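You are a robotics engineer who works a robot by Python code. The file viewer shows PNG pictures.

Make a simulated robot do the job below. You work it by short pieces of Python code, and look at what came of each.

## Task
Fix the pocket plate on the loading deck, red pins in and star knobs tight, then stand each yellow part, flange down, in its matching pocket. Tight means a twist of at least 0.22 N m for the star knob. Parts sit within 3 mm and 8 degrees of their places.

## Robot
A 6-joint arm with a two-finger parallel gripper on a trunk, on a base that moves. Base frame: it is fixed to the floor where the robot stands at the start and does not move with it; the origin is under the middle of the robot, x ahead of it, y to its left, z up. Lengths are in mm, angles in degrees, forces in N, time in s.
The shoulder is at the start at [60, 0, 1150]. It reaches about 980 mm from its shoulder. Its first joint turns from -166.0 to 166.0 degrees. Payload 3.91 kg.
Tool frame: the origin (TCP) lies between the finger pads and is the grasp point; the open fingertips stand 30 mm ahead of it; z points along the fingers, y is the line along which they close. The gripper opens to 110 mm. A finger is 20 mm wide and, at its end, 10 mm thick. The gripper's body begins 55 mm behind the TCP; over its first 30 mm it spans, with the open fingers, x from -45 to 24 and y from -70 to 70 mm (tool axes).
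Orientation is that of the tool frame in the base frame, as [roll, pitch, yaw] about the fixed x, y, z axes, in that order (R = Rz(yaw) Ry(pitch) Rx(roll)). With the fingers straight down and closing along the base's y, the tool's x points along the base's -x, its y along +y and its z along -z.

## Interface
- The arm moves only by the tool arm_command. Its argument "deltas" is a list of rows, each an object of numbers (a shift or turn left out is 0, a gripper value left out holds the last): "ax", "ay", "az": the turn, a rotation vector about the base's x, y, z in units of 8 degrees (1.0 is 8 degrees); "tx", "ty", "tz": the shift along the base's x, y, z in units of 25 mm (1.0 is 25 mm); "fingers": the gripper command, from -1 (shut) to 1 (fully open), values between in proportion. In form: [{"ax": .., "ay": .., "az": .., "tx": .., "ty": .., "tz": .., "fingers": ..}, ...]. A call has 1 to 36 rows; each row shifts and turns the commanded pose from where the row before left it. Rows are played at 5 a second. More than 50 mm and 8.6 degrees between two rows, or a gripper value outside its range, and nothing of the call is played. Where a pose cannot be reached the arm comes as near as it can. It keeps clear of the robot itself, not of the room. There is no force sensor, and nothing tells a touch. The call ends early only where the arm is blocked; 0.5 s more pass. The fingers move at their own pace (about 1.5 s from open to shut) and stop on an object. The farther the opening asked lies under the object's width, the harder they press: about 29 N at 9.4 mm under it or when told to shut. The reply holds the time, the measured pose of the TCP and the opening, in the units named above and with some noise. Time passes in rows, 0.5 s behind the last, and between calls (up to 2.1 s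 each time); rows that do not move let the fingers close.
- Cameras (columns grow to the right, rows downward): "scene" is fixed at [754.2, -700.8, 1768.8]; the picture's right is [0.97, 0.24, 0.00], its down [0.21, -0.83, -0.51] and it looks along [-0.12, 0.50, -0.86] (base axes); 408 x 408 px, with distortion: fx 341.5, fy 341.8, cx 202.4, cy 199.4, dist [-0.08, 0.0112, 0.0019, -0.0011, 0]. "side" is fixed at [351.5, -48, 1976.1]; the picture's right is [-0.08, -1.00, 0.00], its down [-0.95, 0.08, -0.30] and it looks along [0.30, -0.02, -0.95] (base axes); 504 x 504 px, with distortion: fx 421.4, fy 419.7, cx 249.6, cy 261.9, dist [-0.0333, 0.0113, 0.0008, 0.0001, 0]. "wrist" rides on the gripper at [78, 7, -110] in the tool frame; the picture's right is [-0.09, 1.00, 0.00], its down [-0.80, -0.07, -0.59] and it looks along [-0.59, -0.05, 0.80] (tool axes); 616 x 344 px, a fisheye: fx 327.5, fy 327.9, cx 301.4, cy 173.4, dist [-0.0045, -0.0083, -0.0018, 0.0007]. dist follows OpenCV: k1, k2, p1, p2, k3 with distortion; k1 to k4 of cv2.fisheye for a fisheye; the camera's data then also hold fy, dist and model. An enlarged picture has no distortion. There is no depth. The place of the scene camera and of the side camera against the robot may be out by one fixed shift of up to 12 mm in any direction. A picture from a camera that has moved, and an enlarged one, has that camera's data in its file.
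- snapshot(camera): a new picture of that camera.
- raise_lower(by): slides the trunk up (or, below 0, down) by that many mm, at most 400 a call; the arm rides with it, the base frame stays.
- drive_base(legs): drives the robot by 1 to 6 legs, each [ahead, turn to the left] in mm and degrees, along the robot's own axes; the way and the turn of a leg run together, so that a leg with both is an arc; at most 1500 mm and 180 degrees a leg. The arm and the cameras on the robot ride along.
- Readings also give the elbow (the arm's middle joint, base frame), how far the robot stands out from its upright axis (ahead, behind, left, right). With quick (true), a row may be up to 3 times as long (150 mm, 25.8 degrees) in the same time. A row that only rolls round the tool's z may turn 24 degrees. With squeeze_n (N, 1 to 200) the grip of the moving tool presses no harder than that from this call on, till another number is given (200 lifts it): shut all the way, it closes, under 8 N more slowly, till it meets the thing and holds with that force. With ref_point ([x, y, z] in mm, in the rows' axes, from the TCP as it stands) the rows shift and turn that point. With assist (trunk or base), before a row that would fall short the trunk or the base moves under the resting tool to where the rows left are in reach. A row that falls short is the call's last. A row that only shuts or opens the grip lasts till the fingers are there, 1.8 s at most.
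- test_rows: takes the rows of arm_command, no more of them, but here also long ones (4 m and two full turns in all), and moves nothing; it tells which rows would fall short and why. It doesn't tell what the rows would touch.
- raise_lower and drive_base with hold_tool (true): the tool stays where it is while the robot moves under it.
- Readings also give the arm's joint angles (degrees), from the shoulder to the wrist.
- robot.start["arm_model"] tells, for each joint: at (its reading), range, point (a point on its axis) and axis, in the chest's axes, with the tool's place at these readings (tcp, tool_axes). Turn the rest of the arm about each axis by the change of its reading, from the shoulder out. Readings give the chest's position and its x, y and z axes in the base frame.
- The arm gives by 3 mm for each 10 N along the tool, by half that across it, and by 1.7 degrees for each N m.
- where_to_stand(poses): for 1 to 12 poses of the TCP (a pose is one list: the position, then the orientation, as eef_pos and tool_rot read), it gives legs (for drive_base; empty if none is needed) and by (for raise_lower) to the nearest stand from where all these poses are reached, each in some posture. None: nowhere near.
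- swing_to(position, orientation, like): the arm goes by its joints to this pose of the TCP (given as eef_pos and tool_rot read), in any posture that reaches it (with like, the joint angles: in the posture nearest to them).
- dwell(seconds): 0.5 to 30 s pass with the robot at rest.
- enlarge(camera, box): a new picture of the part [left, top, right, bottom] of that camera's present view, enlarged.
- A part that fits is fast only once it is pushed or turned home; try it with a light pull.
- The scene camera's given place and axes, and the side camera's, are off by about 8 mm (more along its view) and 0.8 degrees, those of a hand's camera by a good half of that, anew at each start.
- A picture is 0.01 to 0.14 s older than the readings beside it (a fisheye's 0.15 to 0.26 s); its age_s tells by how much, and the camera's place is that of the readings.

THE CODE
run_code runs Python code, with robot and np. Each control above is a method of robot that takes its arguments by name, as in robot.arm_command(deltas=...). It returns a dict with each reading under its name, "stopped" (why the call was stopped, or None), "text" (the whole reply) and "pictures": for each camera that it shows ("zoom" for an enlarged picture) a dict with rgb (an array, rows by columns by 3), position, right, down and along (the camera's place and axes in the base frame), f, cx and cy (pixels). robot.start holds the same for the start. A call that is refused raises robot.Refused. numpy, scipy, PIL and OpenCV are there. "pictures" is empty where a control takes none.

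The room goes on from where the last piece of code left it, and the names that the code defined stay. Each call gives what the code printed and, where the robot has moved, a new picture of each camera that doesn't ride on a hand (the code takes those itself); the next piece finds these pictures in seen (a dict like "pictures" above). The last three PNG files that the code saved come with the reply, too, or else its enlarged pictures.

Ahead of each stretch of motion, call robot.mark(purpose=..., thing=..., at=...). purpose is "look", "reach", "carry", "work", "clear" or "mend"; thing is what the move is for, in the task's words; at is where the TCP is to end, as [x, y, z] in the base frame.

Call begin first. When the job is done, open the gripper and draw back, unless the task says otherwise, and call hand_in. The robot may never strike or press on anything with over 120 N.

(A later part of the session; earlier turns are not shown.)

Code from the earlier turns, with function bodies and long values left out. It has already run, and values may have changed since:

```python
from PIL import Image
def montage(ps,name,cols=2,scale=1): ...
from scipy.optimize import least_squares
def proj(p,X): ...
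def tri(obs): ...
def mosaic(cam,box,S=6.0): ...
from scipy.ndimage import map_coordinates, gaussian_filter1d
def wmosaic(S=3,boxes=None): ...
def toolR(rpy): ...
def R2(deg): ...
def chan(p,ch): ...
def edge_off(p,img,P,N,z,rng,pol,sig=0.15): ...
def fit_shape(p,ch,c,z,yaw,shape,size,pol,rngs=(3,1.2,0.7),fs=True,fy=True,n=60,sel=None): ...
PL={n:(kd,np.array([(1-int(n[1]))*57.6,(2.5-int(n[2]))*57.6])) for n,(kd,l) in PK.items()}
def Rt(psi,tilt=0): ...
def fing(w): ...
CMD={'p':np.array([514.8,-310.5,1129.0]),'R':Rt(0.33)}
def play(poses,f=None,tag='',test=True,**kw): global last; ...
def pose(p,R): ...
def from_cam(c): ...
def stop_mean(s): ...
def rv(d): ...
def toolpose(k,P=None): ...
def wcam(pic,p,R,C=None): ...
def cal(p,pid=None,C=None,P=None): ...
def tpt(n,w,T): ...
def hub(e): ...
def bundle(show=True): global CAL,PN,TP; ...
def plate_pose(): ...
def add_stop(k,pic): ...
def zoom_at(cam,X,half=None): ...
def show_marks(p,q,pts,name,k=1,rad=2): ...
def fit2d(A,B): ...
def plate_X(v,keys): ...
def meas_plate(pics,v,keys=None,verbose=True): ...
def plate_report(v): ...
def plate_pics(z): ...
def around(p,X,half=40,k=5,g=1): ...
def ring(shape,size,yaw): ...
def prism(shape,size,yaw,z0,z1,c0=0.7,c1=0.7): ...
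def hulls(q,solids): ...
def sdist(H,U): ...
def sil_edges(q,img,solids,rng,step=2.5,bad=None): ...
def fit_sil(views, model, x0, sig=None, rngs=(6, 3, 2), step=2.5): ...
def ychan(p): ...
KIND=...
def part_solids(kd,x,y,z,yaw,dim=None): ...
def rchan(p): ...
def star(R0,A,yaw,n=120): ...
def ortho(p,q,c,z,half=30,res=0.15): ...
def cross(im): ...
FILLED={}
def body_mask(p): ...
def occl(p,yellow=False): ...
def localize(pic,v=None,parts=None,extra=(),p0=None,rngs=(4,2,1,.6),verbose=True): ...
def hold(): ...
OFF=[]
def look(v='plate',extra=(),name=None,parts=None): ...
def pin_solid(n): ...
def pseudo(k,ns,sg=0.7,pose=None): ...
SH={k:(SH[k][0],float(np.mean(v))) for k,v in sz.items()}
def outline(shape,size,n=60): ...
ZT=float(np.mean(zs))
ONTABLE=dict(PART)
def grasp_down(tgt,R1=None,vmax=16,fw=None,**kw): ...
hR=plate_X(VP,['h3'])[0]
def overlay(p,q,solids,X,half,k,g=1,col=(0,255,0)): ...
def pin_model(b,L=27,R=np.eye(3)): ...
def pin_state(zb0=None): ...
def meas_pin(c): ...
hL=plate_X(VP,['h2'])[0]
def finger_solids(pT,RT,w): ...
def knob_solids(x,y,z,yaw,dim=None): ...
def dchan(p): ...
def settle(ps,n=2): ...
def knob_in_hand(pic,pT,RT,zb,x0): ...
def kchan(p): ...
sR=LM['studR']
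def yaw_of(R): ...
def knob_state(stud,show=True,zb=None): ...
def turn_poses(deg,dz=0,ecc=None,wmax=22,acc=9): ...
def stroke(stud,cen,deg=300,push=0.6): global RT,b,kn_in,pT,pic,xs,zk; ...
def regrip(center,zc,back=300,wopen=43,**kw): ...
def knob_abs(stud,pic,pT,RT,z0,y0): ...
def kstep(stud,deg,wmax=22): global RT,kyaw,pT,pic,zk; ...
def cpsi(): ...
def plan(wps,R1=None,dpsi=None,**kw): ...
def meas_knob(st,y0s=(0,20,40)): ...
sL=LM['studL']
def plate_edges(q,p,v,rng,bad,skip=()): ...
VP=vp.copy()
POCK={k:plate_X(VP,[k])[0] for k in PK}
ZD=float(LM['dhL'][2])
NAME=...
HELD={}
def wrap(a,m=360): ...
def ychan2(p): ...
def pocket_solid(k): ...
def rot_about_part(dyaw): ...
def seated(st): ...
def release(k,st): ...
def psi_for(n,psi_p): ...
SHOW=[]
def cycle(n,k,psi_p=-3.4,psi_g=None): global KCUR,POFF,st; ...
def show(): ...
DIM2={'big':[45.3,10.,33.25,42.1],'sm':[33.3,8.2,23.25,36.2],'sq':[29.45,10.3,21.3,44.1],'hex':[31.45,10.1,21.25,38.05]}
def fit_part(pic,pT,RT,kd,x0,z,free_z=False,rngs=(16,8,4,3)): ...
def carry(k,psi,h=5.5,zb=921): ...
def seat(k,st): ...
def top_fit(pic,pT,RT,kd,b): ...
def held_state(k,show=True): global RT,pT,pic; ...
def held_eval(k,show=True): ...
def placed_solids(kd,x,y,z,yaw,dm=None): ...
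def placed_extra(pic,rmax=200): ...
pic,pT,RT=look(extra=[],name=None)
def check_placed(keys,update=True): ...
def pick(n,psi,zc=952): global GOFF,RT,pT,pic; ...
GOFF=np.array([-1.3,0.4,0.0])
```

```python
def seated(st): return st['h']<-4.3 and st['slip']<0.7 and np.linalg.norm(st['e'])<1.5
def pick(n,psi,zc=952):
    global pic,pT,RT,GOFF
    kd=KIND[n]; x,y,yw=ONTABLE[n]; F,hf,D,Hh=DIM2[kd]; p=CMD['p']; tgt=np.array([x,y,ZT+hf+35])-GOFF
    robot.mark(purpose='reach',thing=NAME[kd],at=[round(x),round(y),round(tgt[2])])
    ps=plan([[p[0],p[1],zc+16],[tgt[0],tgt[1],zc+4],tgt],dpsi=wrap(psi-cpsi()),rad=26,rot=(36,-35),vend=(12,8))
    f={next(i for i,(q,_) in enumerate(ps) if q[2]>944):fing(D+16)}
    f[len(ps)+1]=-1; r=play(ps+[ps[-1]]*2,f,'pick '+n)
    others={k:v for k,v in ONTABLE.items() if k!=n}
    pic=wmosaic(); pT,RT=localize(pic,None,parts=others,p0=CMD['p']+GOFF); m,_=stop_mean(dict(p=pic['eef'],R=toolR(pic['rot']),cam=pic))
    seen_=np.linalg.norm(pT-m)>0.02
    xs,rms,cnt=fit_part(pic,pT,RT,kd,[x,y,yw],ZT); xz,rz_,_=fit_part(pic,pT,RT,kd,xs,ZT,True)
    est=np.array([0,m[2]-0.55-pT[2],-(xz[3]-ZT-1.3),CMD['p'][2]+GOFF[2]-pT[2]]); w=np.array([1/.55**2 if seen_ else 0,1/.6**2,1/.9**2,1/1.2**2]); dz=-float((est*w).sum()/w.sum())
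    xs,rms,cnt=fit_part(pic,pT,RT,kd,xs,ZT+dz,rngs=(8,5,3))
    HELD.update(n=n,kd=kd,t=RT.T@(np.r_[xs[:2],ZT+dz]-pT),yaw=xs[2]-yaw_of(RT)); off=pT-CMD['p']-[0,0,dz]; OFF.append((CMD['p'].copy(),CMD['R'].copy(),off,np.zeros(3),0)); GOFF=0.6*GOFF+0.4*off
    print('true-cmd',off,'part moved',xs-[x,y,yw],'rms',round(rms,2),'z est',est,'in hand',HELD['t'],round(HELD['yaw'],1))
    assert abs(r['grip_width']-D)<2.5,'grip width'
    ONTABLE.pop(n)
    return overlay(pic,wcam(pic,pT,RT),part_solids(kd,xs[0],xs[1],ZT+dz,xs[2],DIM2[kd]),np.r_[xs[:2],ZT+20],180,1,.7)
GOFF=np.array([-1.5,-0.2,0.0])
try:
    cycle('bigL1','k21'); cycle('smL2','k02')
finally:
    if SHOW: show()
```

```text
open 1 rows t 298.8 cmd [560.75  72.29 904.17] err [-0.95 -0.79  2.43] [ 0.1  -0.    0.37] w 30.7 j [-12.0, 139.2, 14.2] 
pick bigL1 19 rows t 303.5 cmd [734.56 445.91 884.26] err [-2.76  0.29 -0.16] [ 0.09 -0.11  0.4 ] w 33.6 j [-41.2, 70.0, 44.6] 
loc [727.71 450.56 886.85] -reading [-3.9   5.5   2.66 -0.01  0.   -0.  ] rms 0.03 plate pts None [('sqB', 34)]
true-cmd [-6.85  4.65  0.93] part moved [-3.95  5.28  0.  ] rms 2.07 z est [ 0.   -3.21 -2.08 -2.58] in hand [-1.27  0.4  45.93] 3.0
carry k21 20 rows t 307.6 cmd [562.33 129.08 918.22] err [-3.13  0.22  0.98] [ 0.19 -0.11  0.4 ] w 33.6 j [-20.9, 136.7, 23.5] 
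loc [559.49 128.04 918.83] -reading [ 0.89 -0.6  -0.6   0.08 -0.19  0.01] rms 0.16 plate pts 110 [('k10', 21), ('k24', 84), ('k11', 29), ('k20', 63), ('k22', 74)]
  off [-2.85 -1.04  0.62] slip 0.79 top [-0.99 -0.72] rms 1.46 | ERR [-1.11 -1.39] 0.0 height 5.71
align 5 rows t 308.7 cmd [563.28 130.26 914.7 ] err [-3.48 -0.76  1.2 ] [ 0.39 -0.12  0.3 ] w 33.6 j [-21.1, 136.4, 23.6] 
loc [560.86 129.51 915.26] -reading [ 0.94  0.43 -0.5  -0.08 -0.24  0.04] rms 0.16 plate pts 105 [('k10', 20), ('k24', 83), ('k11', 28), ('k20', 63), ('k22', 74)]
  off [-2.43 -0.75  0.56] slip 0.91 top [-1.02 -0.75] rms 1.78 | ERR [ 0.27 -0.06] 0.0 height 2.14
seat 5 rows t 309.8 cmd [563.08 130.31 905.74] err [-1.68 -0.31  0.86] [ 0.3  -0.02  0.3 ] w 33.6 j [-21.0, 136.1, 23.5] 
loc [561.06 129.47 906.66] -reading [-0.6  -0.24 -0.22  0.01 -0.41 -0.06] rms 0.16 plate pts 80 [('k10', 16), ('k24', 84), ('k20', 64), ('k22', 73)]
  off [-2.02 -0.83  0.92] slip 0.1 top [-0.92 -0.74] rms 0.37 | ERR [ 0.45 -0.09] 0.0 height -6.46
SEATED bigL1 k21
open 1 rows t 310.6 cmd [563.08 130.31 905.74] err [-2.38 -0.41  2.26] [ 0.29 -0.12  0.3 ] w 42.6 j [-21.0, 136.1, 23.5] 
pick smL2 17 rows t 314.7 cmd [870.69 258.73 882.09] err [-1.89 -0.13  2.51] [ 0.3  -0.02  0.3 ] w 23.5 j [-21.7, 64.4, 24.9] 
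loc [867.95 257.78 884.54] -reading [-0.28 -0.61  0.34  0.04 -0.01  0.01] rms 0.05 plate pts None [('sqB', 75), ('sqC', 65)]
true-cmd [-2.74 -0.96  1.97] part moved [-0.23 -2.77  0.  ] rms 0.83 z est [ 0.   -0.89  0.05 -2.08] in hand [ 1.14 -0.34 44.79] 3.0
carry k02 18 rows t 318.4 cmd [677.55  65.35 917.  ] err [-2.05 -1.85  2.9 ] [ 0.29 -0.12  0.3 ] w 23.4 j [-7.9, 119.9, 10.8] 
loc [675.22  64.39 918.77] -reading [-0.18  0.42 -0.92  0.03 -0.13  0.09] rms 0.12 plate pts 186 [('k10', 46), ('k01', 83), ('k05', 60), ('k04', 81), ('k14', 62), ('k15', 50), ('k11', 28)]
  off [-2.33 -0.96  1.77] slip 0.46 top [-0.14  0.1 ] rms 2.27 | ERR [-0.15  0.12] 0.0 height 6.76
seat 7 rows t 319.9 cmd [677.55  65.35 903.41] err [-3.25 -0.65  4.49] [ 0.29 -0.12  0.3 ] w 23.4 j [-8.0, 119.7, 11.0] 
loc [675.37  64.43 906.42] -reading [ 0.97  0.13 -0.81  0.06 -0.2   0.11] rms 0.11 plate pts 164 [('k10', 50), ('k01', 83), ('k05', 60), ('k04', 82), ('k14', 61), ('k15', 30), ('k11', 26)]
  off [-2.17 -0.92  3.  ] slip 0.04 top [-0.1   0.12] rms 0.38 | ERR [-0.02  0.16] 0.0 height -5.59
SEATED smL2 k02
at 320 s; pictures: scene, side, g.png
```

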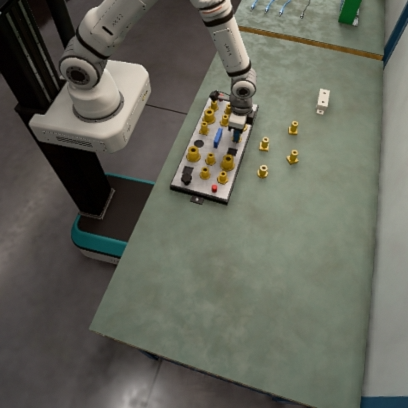

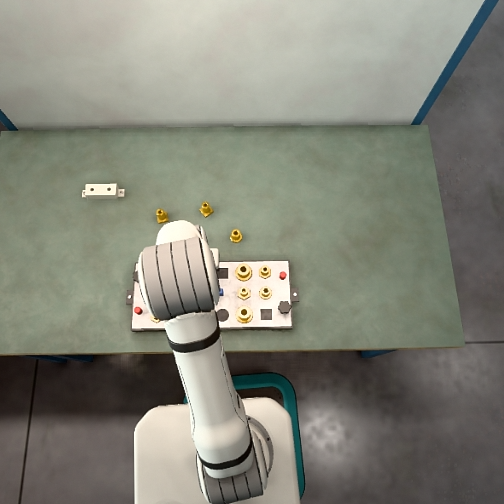

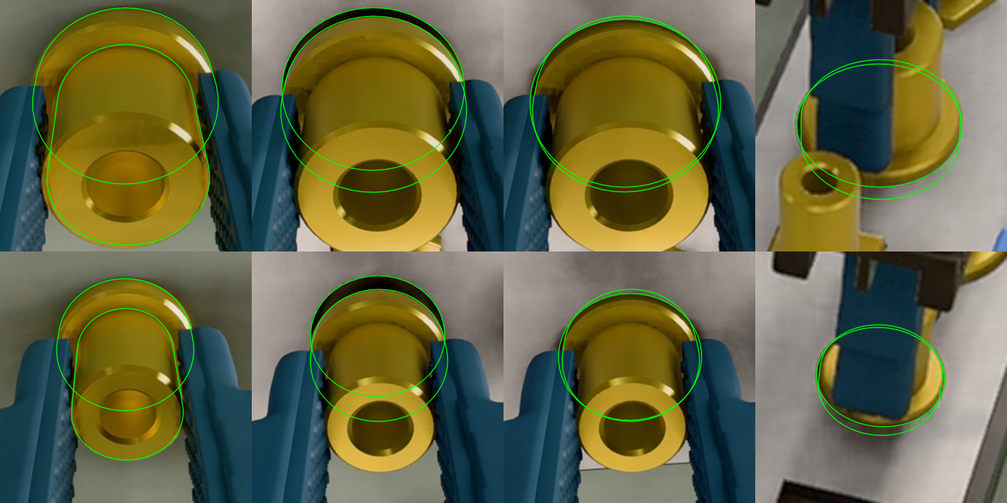

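```python
def rim_offset(k):
    qW=wcam(pic,pT,RT); bad=occl(pic,True); P,N=outline(*SH[PL[k][0]],120); P=P@R2(VP[5]).T+POCK[k][:2]; N=N@R2(VP[5]).T; d=np.zeros(2); n=0
    for rng in(1.0,.5):
        ok=np.ones(len(P),bool)
        for s in(-.35,0,rng+.3):
            u=proj(qW,np.c_[P+d+N*s,np.full(len(P),VP[2])]); ok&=map_coordinates(bad,[u[:,1],u[:,0]],order=0,cval=1)<.5
        if ok.sum()<8: return np.zeros(2),0
        off,stg=edge_off(qW,chan(pic,'r'),P[ok]+d,N[ok],VP[2],rng,+1); g=stg>0.4*np.percentile(stg,70); Nn=N[ok][g]; o=off[g]; n=len(o)
        d=d+least_squares(lambda x:np.r_[Nn@x-o,(d+x)*0.3],np.zeros(2),loss='cauchy',f_scale=.15).x
    return d,n
_held_eval=held_eval
def held_eval(k,show=True):
    s=_held_eval(k,show)
    if s['h']>-0.5:
        d,n=rim_offset(k); HELD['rim']=d; s['e']=s['e']-d; print('     rim',d,n,'-> ERR',s['e'])
    return s
_localize=localize
def localize(pic,*a,**kw):
    p,R=_localize(pic,*a,**kw); m,Rm=stop_mean(dict(p=pic['eef'],R=toolR(pic['rot']),cam=pic))
    if np.linalg.norm(p-m)>3.5: print('   fit rejected, using the readings'); return m,Rm
    return p,R
GOFF=np.array([-2.4,-0.9,1.3]); POFF=np.array([-2.4,-0.9,1.3])
try:
    cycle('sqB','k00',-93.4); cycle('sqC','k03',-3.4,psi_for('sqC',-93.4))
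finally:
    if SHOW: show()
```

```text
open 1 rows t 320.7 cmd [677.55  65.35 903.41] err [-2.15 -0.55  1.79] [ 0.29 -0.12  0.3 ] w 33.0 j [-8.0, 119.6, 11.0] 
pick sqB 18 rows t 325.0 cmd [862.08 173.41 883.26] err [-2.38  0.19  1.94] [-0.1  -0.02  0.24] w 21.8 j [-15.2, 74.8, 95.8] 
loc [860.67 173.58 884.6 ] -reading [ 0. -0.  0.  0.  0.  0.] rms 0.0 plate pts None []
true-cmd [-1.42  0.17  0.74] part moved [0.85 1.21 0.19] rms 1.5 z est [ 0.   -0.55 -1.05 -0.04] in hand [ 0.26 -0.13 44.73] 89.9
carry k00 16 rows t 328.3 cmd [683.48 180.98 916.14] err [-2.48  0.22  1.56] [-0.31 -0.18  0.09] w 21.7 j [-21.7, 113.2, 116.1] 
loc [680.43 180.22 916.88] -reading [-0.41 -0.75 -0.79  0.02 -0.17  0.02] rms 0.09 plate pts 35 [('k10', 62), ('k01', 15), ('k11', 25), ('k20', 69)]
Traceback (most recent call last):
  File "code78", line 10, in held_eval
    xt,rt,ct=top_fit(pic,pT,RT,kd,b); top=RT.T@np.r_[xt-b[:2],0]
             ~~~~~~~^^^^^^^^^^^^^^^^
  File "code78", line 3, in top_fit
    return fit_sil([(qW,ychan2(pic),bad)],lambda v_:part_solids(kd,v_[0],v_[1],b[2],0,dm)[1:],b[:2],rngs=(8,4,3))
  File "code29", line 37, in fit_sil
    s=least_squares(res,x,loss='cauchy',f_scale=max(.5,rng/4),diff_step=None,max_nfev=25); x=s.x
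  File "code29", line 36, in res
    return np.concatenate(r)
           ~~~~~~~~~~~~~~^^^
ValueError: need at least one array to concatenate
at 328 s; pictures: scene, side, 1536_zoom.png, 1537_zoom.png, 1538_zoom.png
```

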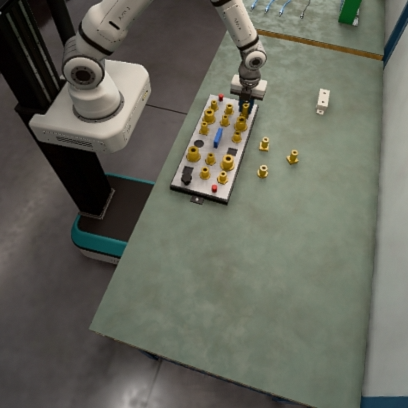

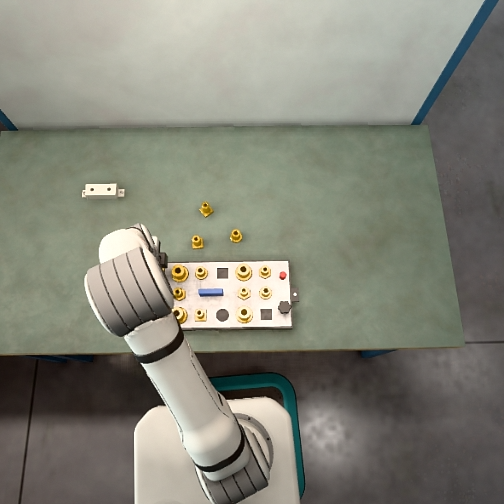

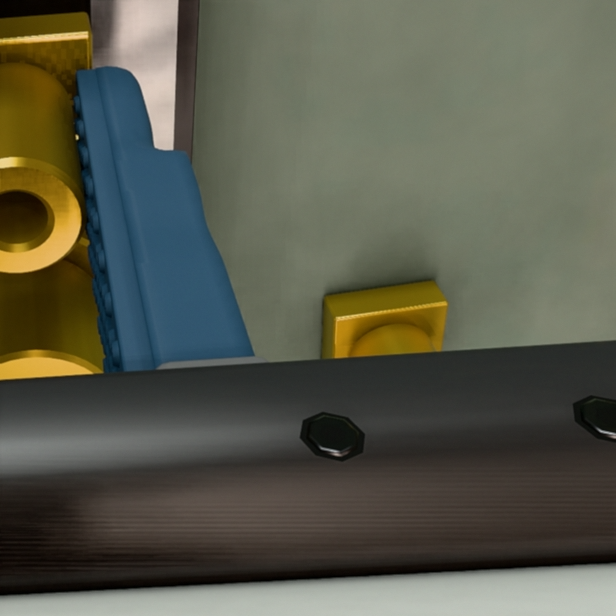

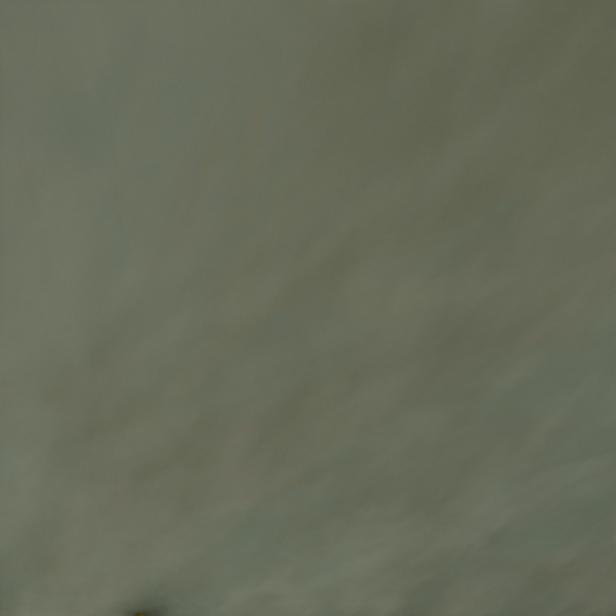

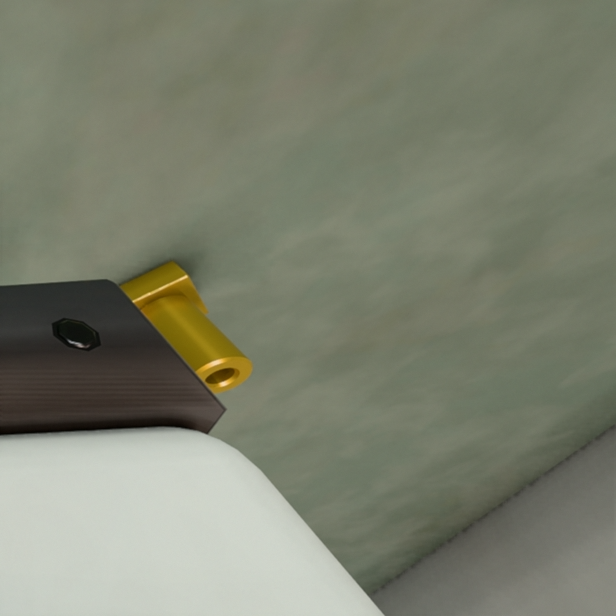

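```python
def top_fit(pic,pT,RT,kd,b):
    qW=wcam(pic,pT,RT); dm=DIM2[kd]; bad=occl(pic).copy(); row=int(proj(qW,[b+[0,0,dm[3]]])[0][1]); bad[:row-5]=1
    u=proj(qW,[b+[0,0,dm[3]]+RT@[-dm[2]/2-2.5,0,0]])[0].astype(int); yel=ychan2(pic)[u[1]-3:u[1]+4,u[0]-20:u[0]+21].mean()>45
    try: return fit_sil([(qW,chan(pic,'r') if yel else ychan2(pic),bad)],lambda v_:part_solids(kd,v_[0],v_[1],b[2],0,dm)[1:],b[:2],rngs=(8,4,3))
    except ValueError: return b[:2],9.,0
st=held_eval('k00')
qW=wcam(pic,pT,RT); b=pT+RT@HELD['t']; S=part_solids('sq',*st['xs'][:2],b[2],st['xs'][2],DIM2['sq'])
zc=zoom_at('scene',b)
montage([overlay(pic,qW,S+[pocket_solid('k00')],b+[0,0,10],200,1.5,.7),overlay(zc,cal(zc),S+[pocket_solid('k00')],b+[0,0,10],60,5,.7)],'g.png',2)
```

```text
off [-3.05 -0.75  0.75] slip 0.11 top [-0.3  -0.09] rms 0.23 | ERR [-0.48 -0.04] -0.35 height 4.95
     rim [-0. -0.] 24 -> ERR [-0.48 -0.04]
at 328 s; pictures: g.png
```

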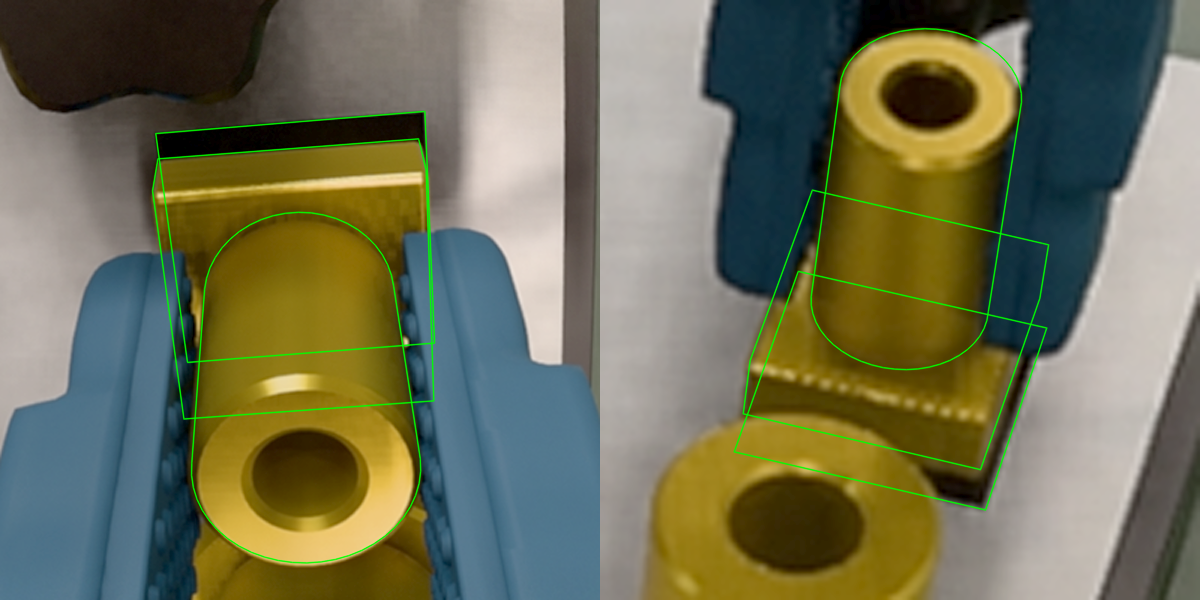

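```python
try:
    st,ims=seat('k00',st); SHOW.append(np.hstack([ims[1],ims[2]])); assert seated(st)
    POFF=np.array([-2.6,-0.9,1.2])
    cycle('sqC','k03',-3.4,psi_for('sqC',-93.4))
finally:
    if SHOW: show()
```

```text
seat 6 rows t 329.6 cmd [683.84 181.01 904.37] err [-3.34  0.09  3.23] [-0.1   0.01  0.24] w 21.7 j [-21.6, 112.9, 115.1] 
loc [680.74 180.15 906.48] -reading [-0.04 -0.87 -0.82  0.04 -0.28 -0.02] rms 0.1 plate pts 24 [('k10', 64), ('k20', 70)]
  off [-3.1  -0.86  2.12] slip 0.08 top [-0.37 -0.13] rms 0.83 | ERR [-0.24 -0.06] 0.07 height -5.45
open 1 rows t 330.4 cmd [683.84 181.01 904.37] err [-2.04 -0.31  0.93] [-0.1   0.01  0.24] w 30.5 j [-21.5, 112.9, 115.0] 
pick sqC 14 rows t 333.9 cmd [873.68  43.86 883.49] err [-4.18 -0.56  1.31] [-0.03 -0.14  0.19] w 21.6 j [-3.6, 78.0, 59.4] 
loc [871.27  42.91 885.4 ] -reading [ 1.22  0.    1.27 -0.01  0.    0.  ] rms 0.04 plate pts None [('smL3', 66)]
true-cmd [-2.4  -0.95  1.09] part moved [-0.97  0.18 -0.33] rms 1.44 z est [ 0.   -1.82 -0.74 -0.84] in hand [ 0.96 -0.14 45.32] 89.5
carry k03 17 rows t 337.4 cmd [674.32   7.7  916.82] err [-2.82 -1.    1.48] [-0.01 -0.2   0.04] w 21.5 j [-0.6, 121.4, 3.8] 
loc [672.32   6.19 918.13] -reading [ 0.89  0.17 -0.15  0.17 -0.16  0.09] rms 0.19 plate pts 71 [('k10', 56), ('k01', 86), ('k05', 68), ('k04', 85), ('k14', 37), ('k15', 66), ('k11', 38), ('k02', 61), ('k00', 66)]
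  off [-1.99 -1.5   1.31] slip 0.15 top [-0.51 -0.09] rms 1.44 | ERR [ 0.8  -0.37] 0.19 height 5.6
     rim [-0.06 -0.14] 31 -> ERR [ 0.87 -0.23]
align 5 rows t 338.5 cmd [673.58   7.89 913.41] err [-2.28  0.11  0.79] [-0.02 -0.3   0.04] w 21.5 j [-0.7, 121.5, 3.9] 
loc [671.5    6.99 914.12] -reading [ 0.38 -0.95  0.05  0.14 -0.1   0.17] rms 0.19 plate pts 70 [('k10', 55), ('k01', 86), ('k05', 69), ('k04', 87), ('k14', 39), ('k15', 66), ('k11', 39), ('k02', 62), ('k00', 68)]
  off [-2.08 -0.89  0.7 ] slip 0.12 top [-0.49 -0.08] rms 1.15 | ERR [0.01 0.28] 0.19 height 1.59
     rim [-0.05  0.  ] 30 -> ERR [0.05 0.27]
seat 5 rows t 339.6 cmd [673.54   7.68 905.  ] err [-3.74 -0.78  2.6 ] [-0.11 -0.19  0.04] w 21.5 j [-0.7, 121.5, 4.0] 
loc [670.62   6.45 906.68] -reading [ 0.53 -0.26 -0.77  0.16 -0.18  0.14] rms 0.2 plate pts 57 [('k10', 43), ('k01', 85), ('k05', 68), ('k04', 86), ('k14', 43), ('k15', 67), ('k11', 43), ('k02', 61), ('k00', 68)]
  off [-2.92 -1.24  1.68] slip 0.02 top [-0.48 -0.05] rms 0.13 | ERR [-0.87 -0.32] 0.22 height -5.85
SEATED sqC k03
at 340 s; pictures: scene, side, g.png
```

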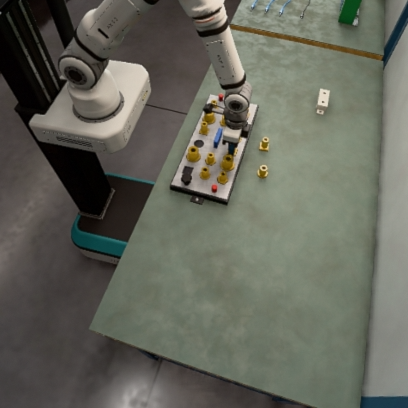

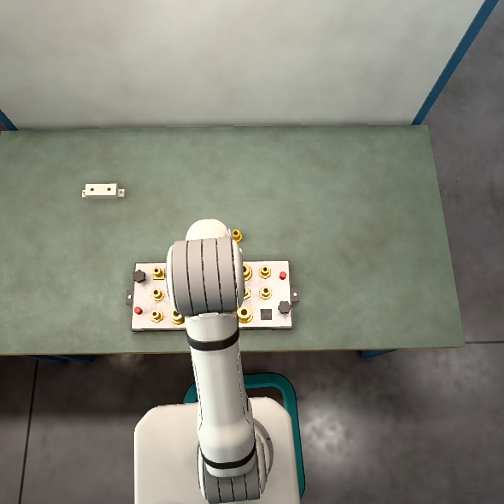

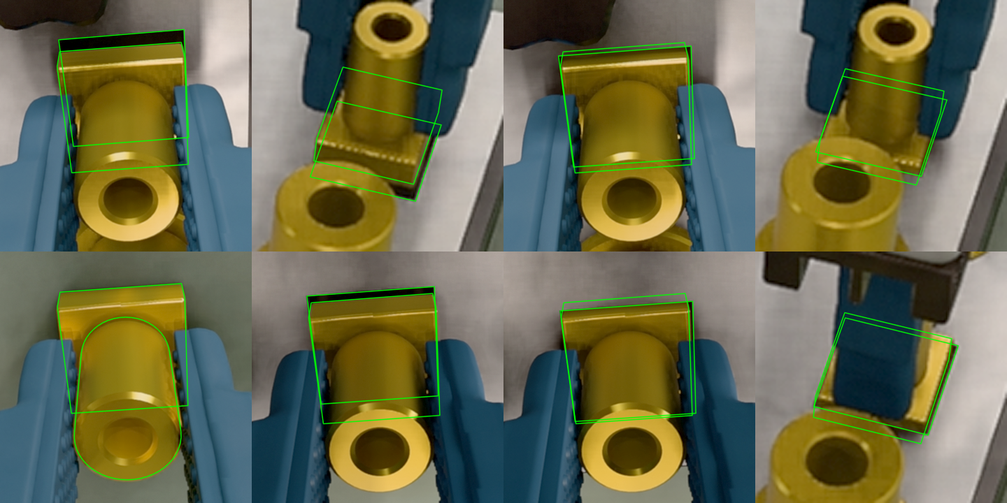

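```python
try:
    cycle('smL3','k23'); cycle('sqD','k25',86.6,psi_for('sqD',-3.4))
finally:
    if SHOW: show()
```

```text
open 1 rows t 340.4 cmd [673.54   7.68 905.  ] err [-2.94 -0.38 -0.8 ] [-0.11 -0.19  0.04] w 30.2 j [-0.7, 121.4, 3.9] 
pick smL3 12 rows t 343.4 cmd [785.24 -36.71 881.38] err [-3.24 -1.19  2.12] [-0.01 -0.1   0.29] w 23.1 j [4.2, 98.9, -1.0] 
loc [782.92 -37.85 883.17] -reading [ 1.41 -0.26 -0.24 -0.02 -0.    0.02] rms 0.04 plate pts None [('sqD', 78)]
true-cmd [-2.33 -1.13  1.59] part moved [-0.45 -0.82  0.  ] rms 1.31 z est [ 0.   -0.31 -0.2  -0.71] in hand [ 0.33 -0.39 43.71] 3.0
carry k23 17 rows t 346.9 cmd [557.7   15.03 915.17] err [-3.8  -0.53  1.43] [-0.    0.    0.14] w 23.0 j [-2.4, 141.4, 5.0] 
loc [554.68  14.45 916.11] -reading [ 1.28 -0.27 -0.98  0.04  0.05  0.17] rms 0.19 plate pts 81 [('k10', 64), ('k24', 86), ('k11', 39), ('k20', 62), ('k22', 68), ('k21', 85)]
  off [-3.02 -0.58  0.94] slip 0.55 top [-0.51  0.21] rms 1.91 | ERR [-0.61  1.21] 0.0 height 5.2
     rim [-0.1   0.05] 46 -> ERR [-0.51  1.16]
align 5 rows t 348.0 cmd [558.13  14.04 912.17] err [-3.63 -0.04  1.93] [-0.01 -0.1   0.14] w 23.0 j [-2.2, 141.2, 4.8] 
loc [555.63  13.48 912.9 ] -reading [ 0.88 -0.39 -1.78  0.12  0.    0.17] rms 0.18 plate pts 78 [('k10', 65), ('k24', 85), ('k11', 36), ('k20', 61), ('k22', 68), ('k21', 85)]
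  off [-2.5  -0.56  0.73] slip 0.41 top [-0.49  0.21] rms 2.18 | ERR [0.32 0.08] 0.0 height 1.98
     rim [-0.1   0.01] 46 -> ERR [0.42 0.07]
seat 5 rows t 349.1 cmd [557.82  13.99 903.36] err [-2.52  0.21  2.04] [-0.   -0.    0.14] w 23.0 j [-2.1, 141.0, 4.5] 
loc [555.54  13.21 904.54] -reading [ 0.77  0.3  -1.26  0.08  0.05  0.21] rms 0.19 plate pts 68 [('k10', 65), ('k24', 84), ('k11', 31), ('k20', 59), ('k22', 70), ('k21', 86)]
  off [-2.27 -0.78  1.18] slip 0.05 top [-0.54  0.21] rms 0.22 | ERR [ 0.21 -0.17] 0.0 height -6.37
SEATED smL3 k23
open 1 rows t 349.9 cmd [557.82  13.99 903.36] err [-2.32  0.21  1.84] [-0.   -0.    0.14] w 32.4 j [-2.1, 141.0, 4.5] 
pick sqD 14 rows t 353.6 cmd [773.16  74.35 883.28] err [-4.56 -1.35  0.82] [ 0.21 -0.19  0.22] w 21.7 j [-7.4, 101.0, 4.3] 
loc [768.46  72.53 883.66] -reading [ 0. -0. -0.  0.  0.  0.] rms 0.0 plate pts None []
true-cmd [-4.7  -1.82  0.06] part moved [-1.41 -0.9  -0.47] rms 1.07 z est [ 0.   -0.55 -0.49  0.91] in hand [-0.94 -0.15 44.08] -1.0
carry k25 21 rows t 357.9 cmd [ 550.61 -102.26  915.65] err [-2.01 -1.54  1.65] [-0.18  0.22 -3.24] w 21.7 j [18.0, 139.6, -100.4] 
loc [ 548.68 -103.32  916.03] -reading [-0.25  1.17 -0.51  0.01 -0.24  0.08] rms 0.24 plate pts 28 [('k05', 68), ('k15', 61), ('k24', 22)]
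  off [-1.93 -1.06  0.37] slip 0.02 top [-0.85  0.4 ] rms 0.4 | ERR [ 0.79 -0.29] -3.67 height 4.75
     rim [0.   0.01] 30 -> ERR [ 0.79 -0.3 ]
align 5 rows t 359.0 cmd [ 549.95 -102.01  913.11] err [-3.55 -1.49  1.09] [ 0.11  0.3  -3.21] w 21.7 j [18.2, 139.7, -105.2] 
loc [ 546.85 -103.86  913.53] -reading [-0.03  0.56 -0.7  -0.04 -0.2   0.03] rms 0.19 plate pts 27 [('k05', 68), ('k15', 61)]
  off [-3.1  -1.85  0.43] slip 0.19 top [-0.75  0.26] rms 0.35 | ERR [-1.03 -0.7 ] -0.03 height 2.26
     rim [-0.05  0.03] 31 -> ERR [-0.98 -0.72]
align 4 rows t 359.9 cmd [ 550.78 -101.39  913.05] err [-2.98 -0.31  1.95] [ 0.01  0.3  -3.21] w 21.7 j [18.0, 139.7, -104.9] 
loc [ 547.81 -102.66  913.9 ] -reading [-0.48 -0.19 -0.89 -0.01 -0.17 -0.02] rms 0.2 plate pts 31 [('k05', 68), ('k15', 61), ('k24', 8)]
  off [-2.97 -1.27  0.86] slip 0.14 top [-0.78  0.25] rms 0.35 | ERR [-0.13  0.47] -0.21 height 2.63
     rim [0.   0.01] 30 -> ERR [-0.13  0.46]
seat 5 rows t 361.0 cmd [ 550.88 -101.73  903.6 ] err [-2.08 -0.87  2.1 ] [ 0.01  0.3  -3.21] w 21.7 j [18.1, 139.4, -105.0] 
loc [ 548.1  -102.38  903.94] -reading [-0.26  1.51 -1.76 -0.42 -0.4  -0.61] rms 0.16 plate pts 19 [('k05', 69), ('k15', 64)]
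  off [-2.78 -0.65  0.34] slip 0.25 top [-0.98  0.39] rms 0.47 | ERR [0.17 0.68] -0.85 height -7.35
SEATED sqD k25
at 361 s; pictures: scene, side, g.png
```

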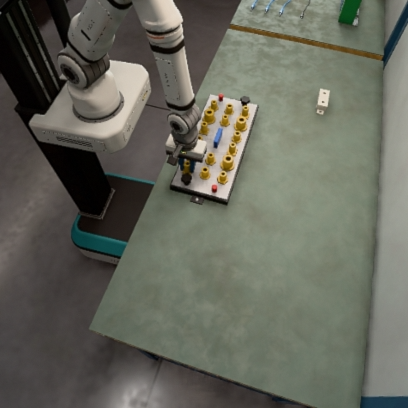

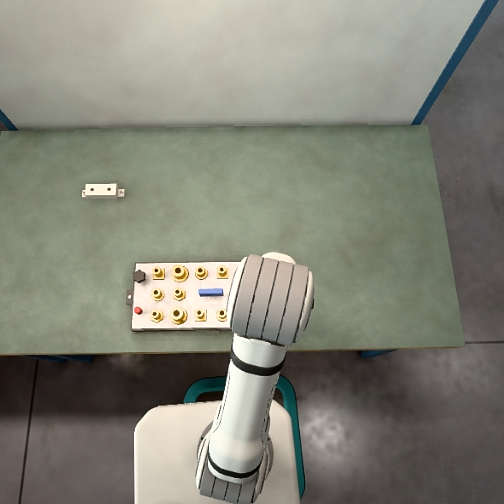

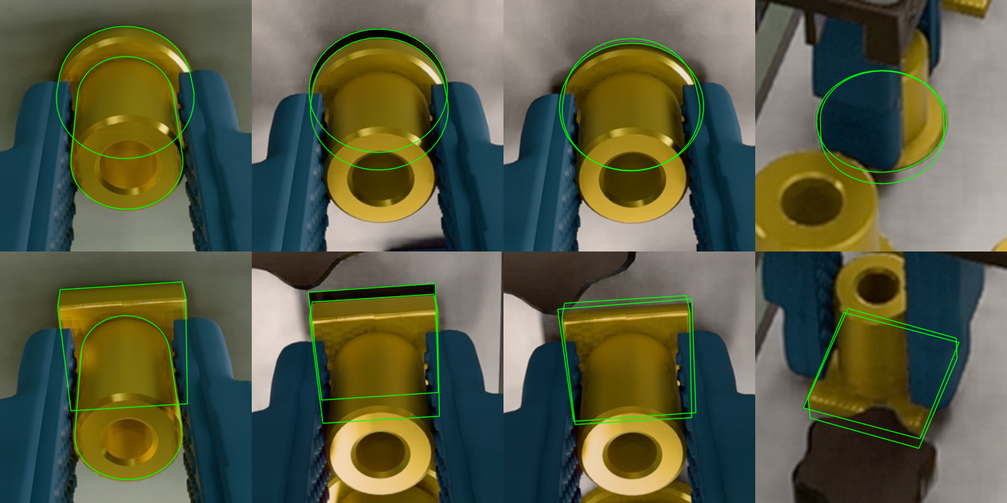

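```python
print(np.abs(CMD['R']@CMD['R'].T-np.eye(3)).max()); CMD['R']=Rt(round(wrap(last['tool_rot'][2]-180),1))
release('k25',st); p=CMD['p']; end=np.array([470,-330,1090.])
robot.mark(purpose='clear',thing='yellow parts',at=end.tolist())
ps=plan([[p[0],p[1],1010],end],Rt(20),rad=40,rot=(60,1))
r=play(settle(ps,2),{next(i for i,(q,_) in enumerate(ps) if q[2]>965):1},'draw back')
FS_,_=mosaic('side',[118,250,305,342]); FC_,_=mosaic('scene',[160,85,270,212])
Image.fromarray(FS_['rgb']).save('fs.png'); Image.fromarray(FC_['rgb']).save('fc.png')
```

```text
0.9834781845467181
open 1 rows t 361.8 cmd [ 550.88 -101.73  903.6 ] err [-3.68 -1.87  1.1 ] [0.11 0.29 0.  ] w 30.8 j [18.2, 139.5, -105.3] 
draw back 16 rows t 365.3 cmd [ 470. -330. 1090.] err [-3.6 -1.2  2.6] [0.47 0.17 0.3 ] w 109.7 j [54.6, 122.9, -74.7]
at 365 s; pictures: scene, side, fs.png, fc.png
```

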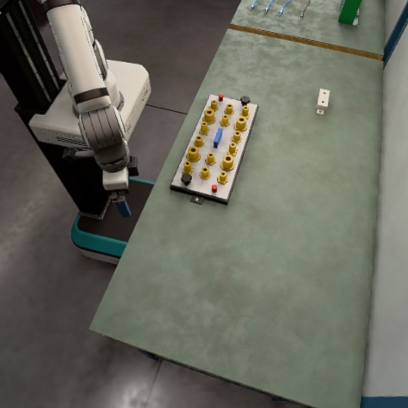

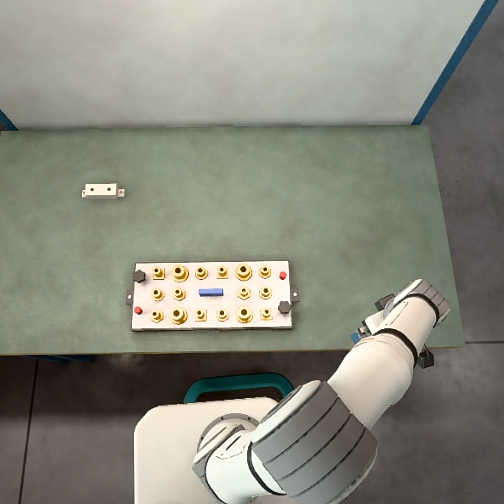

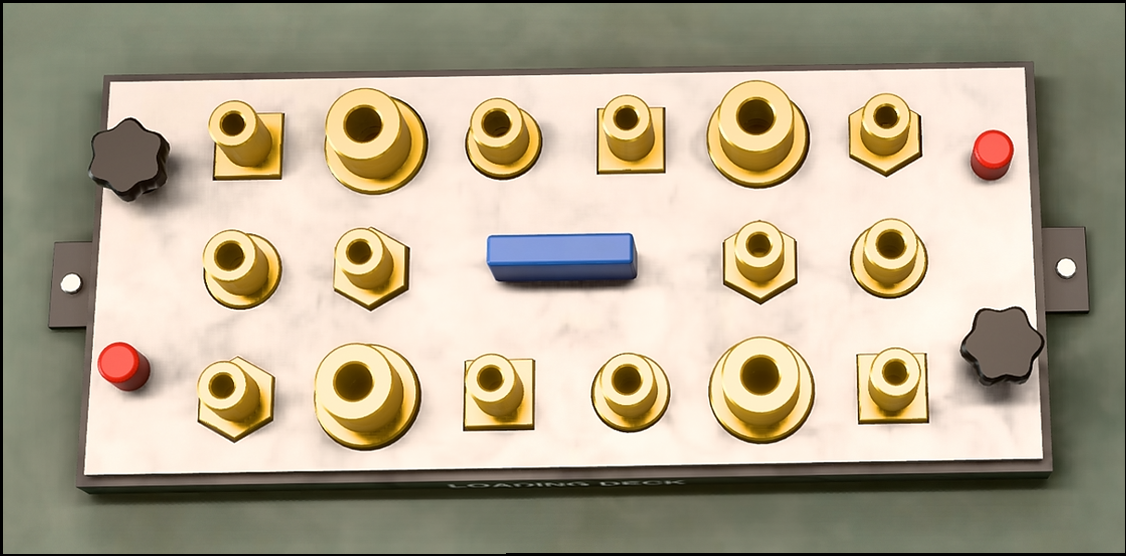

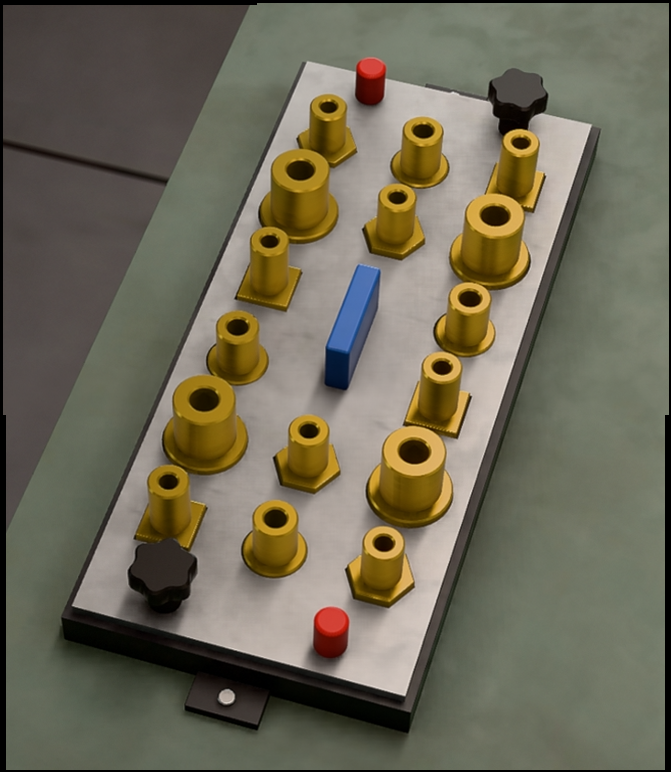

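```python
BORE={'big':16.,'sm':12.5,'sq':10.,'hex':11.}
for k,(kd,v) in sorted(FILLED.items()):
    zt=ZD+DIM2[kd][3]; ob=[]
    for p in(FS_,FC_):
        chan(p,'r'); q=cal(p); f=fit_shape(q,'r',POCK[k],zt,0,'round',BORE[kd],+1,rngs=(2.5,1.5,1.)); ob.append((q,f['uv']))
    X_,e=tri(ob); print(k,kd,'top off centre',(X_[:2]-POCK[k][:2]),'height error',round(X_[2]-zt,1),'ray gap',e[0])
for s_ in(sR,sL): meas_knob(s_)
for h_ in(hL,hR): meas_pin(h_)
Image.fromarray(FC_['rgb'][::8,::8]).save('g.png')
```

```text
k00 sq top off centre [-0.08 -0.83] height error 0.3 ray gap 0.05
k01 big top off centre [-0.7  0.2] height error -1.1 ray gap 0.09
k02 sm top off centre [ 0.59 -0.16] height error 0.2 ray gap 0.05
k03 sq top off centre [-0.46 -0.03] height error -1.2 ray gap 0.06
k04 big top off centre [-0.04  0.89] height error -0.2 ray gap 0.27
k05 hex top off centre [0.11 1.  ] height error -0.4 ray gap 0.25
k10 sm top off centre [ 0.23 -0.41] height error -1.0 ray gap 0.22
k11 hex top off centre [0.6  0.57] height error -0.8 ray gap 0.22
k14 hex top off centre [0.89 0.  ] height error -0.8 ray gap 0.09
k15 sm top off centre [0.58 0.07] height error -1.0 ray gap 0.13
k20 hex top off centre [ 0.51 -0.54] height error -0.8 ray gap 0.24
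k21 big top off centre [0.65 0.42] height error -0.9 ray gap 0.21
k22 sq top off centre [ 0.64 -0.4 ] height error -0.8 ray gap 0.16
k23 sm top off centre [ 0.29 -0.04] height error -1.2 ray gap 0.08
k24 big top off centre [0.31 0.36] height error -1.2 ray gap 0.1
k25 sq top off centre [0.31 0.64] height error -1.5 ray gap 0.14
knob [ 558.32 -149.84  867.32   29.06] to stud [-0.24 -0.15] over plate 0.12 0.35 [102, 82]
knob [671.07 227.73 867.35  -5.73] to stud [-0.02  0.03] over plate 0.15 0.39 [101, 74]
pin [581.1  233.44 891.41] 0.5605973193917743 [61, 51]
pin [ 648.11 -155.4   891.33] 0.3796399803775421 [58, 57]
at 365 s; pictures: g.png
```

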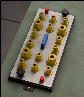

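Request:
hand_in()

```text
Handed in.
```

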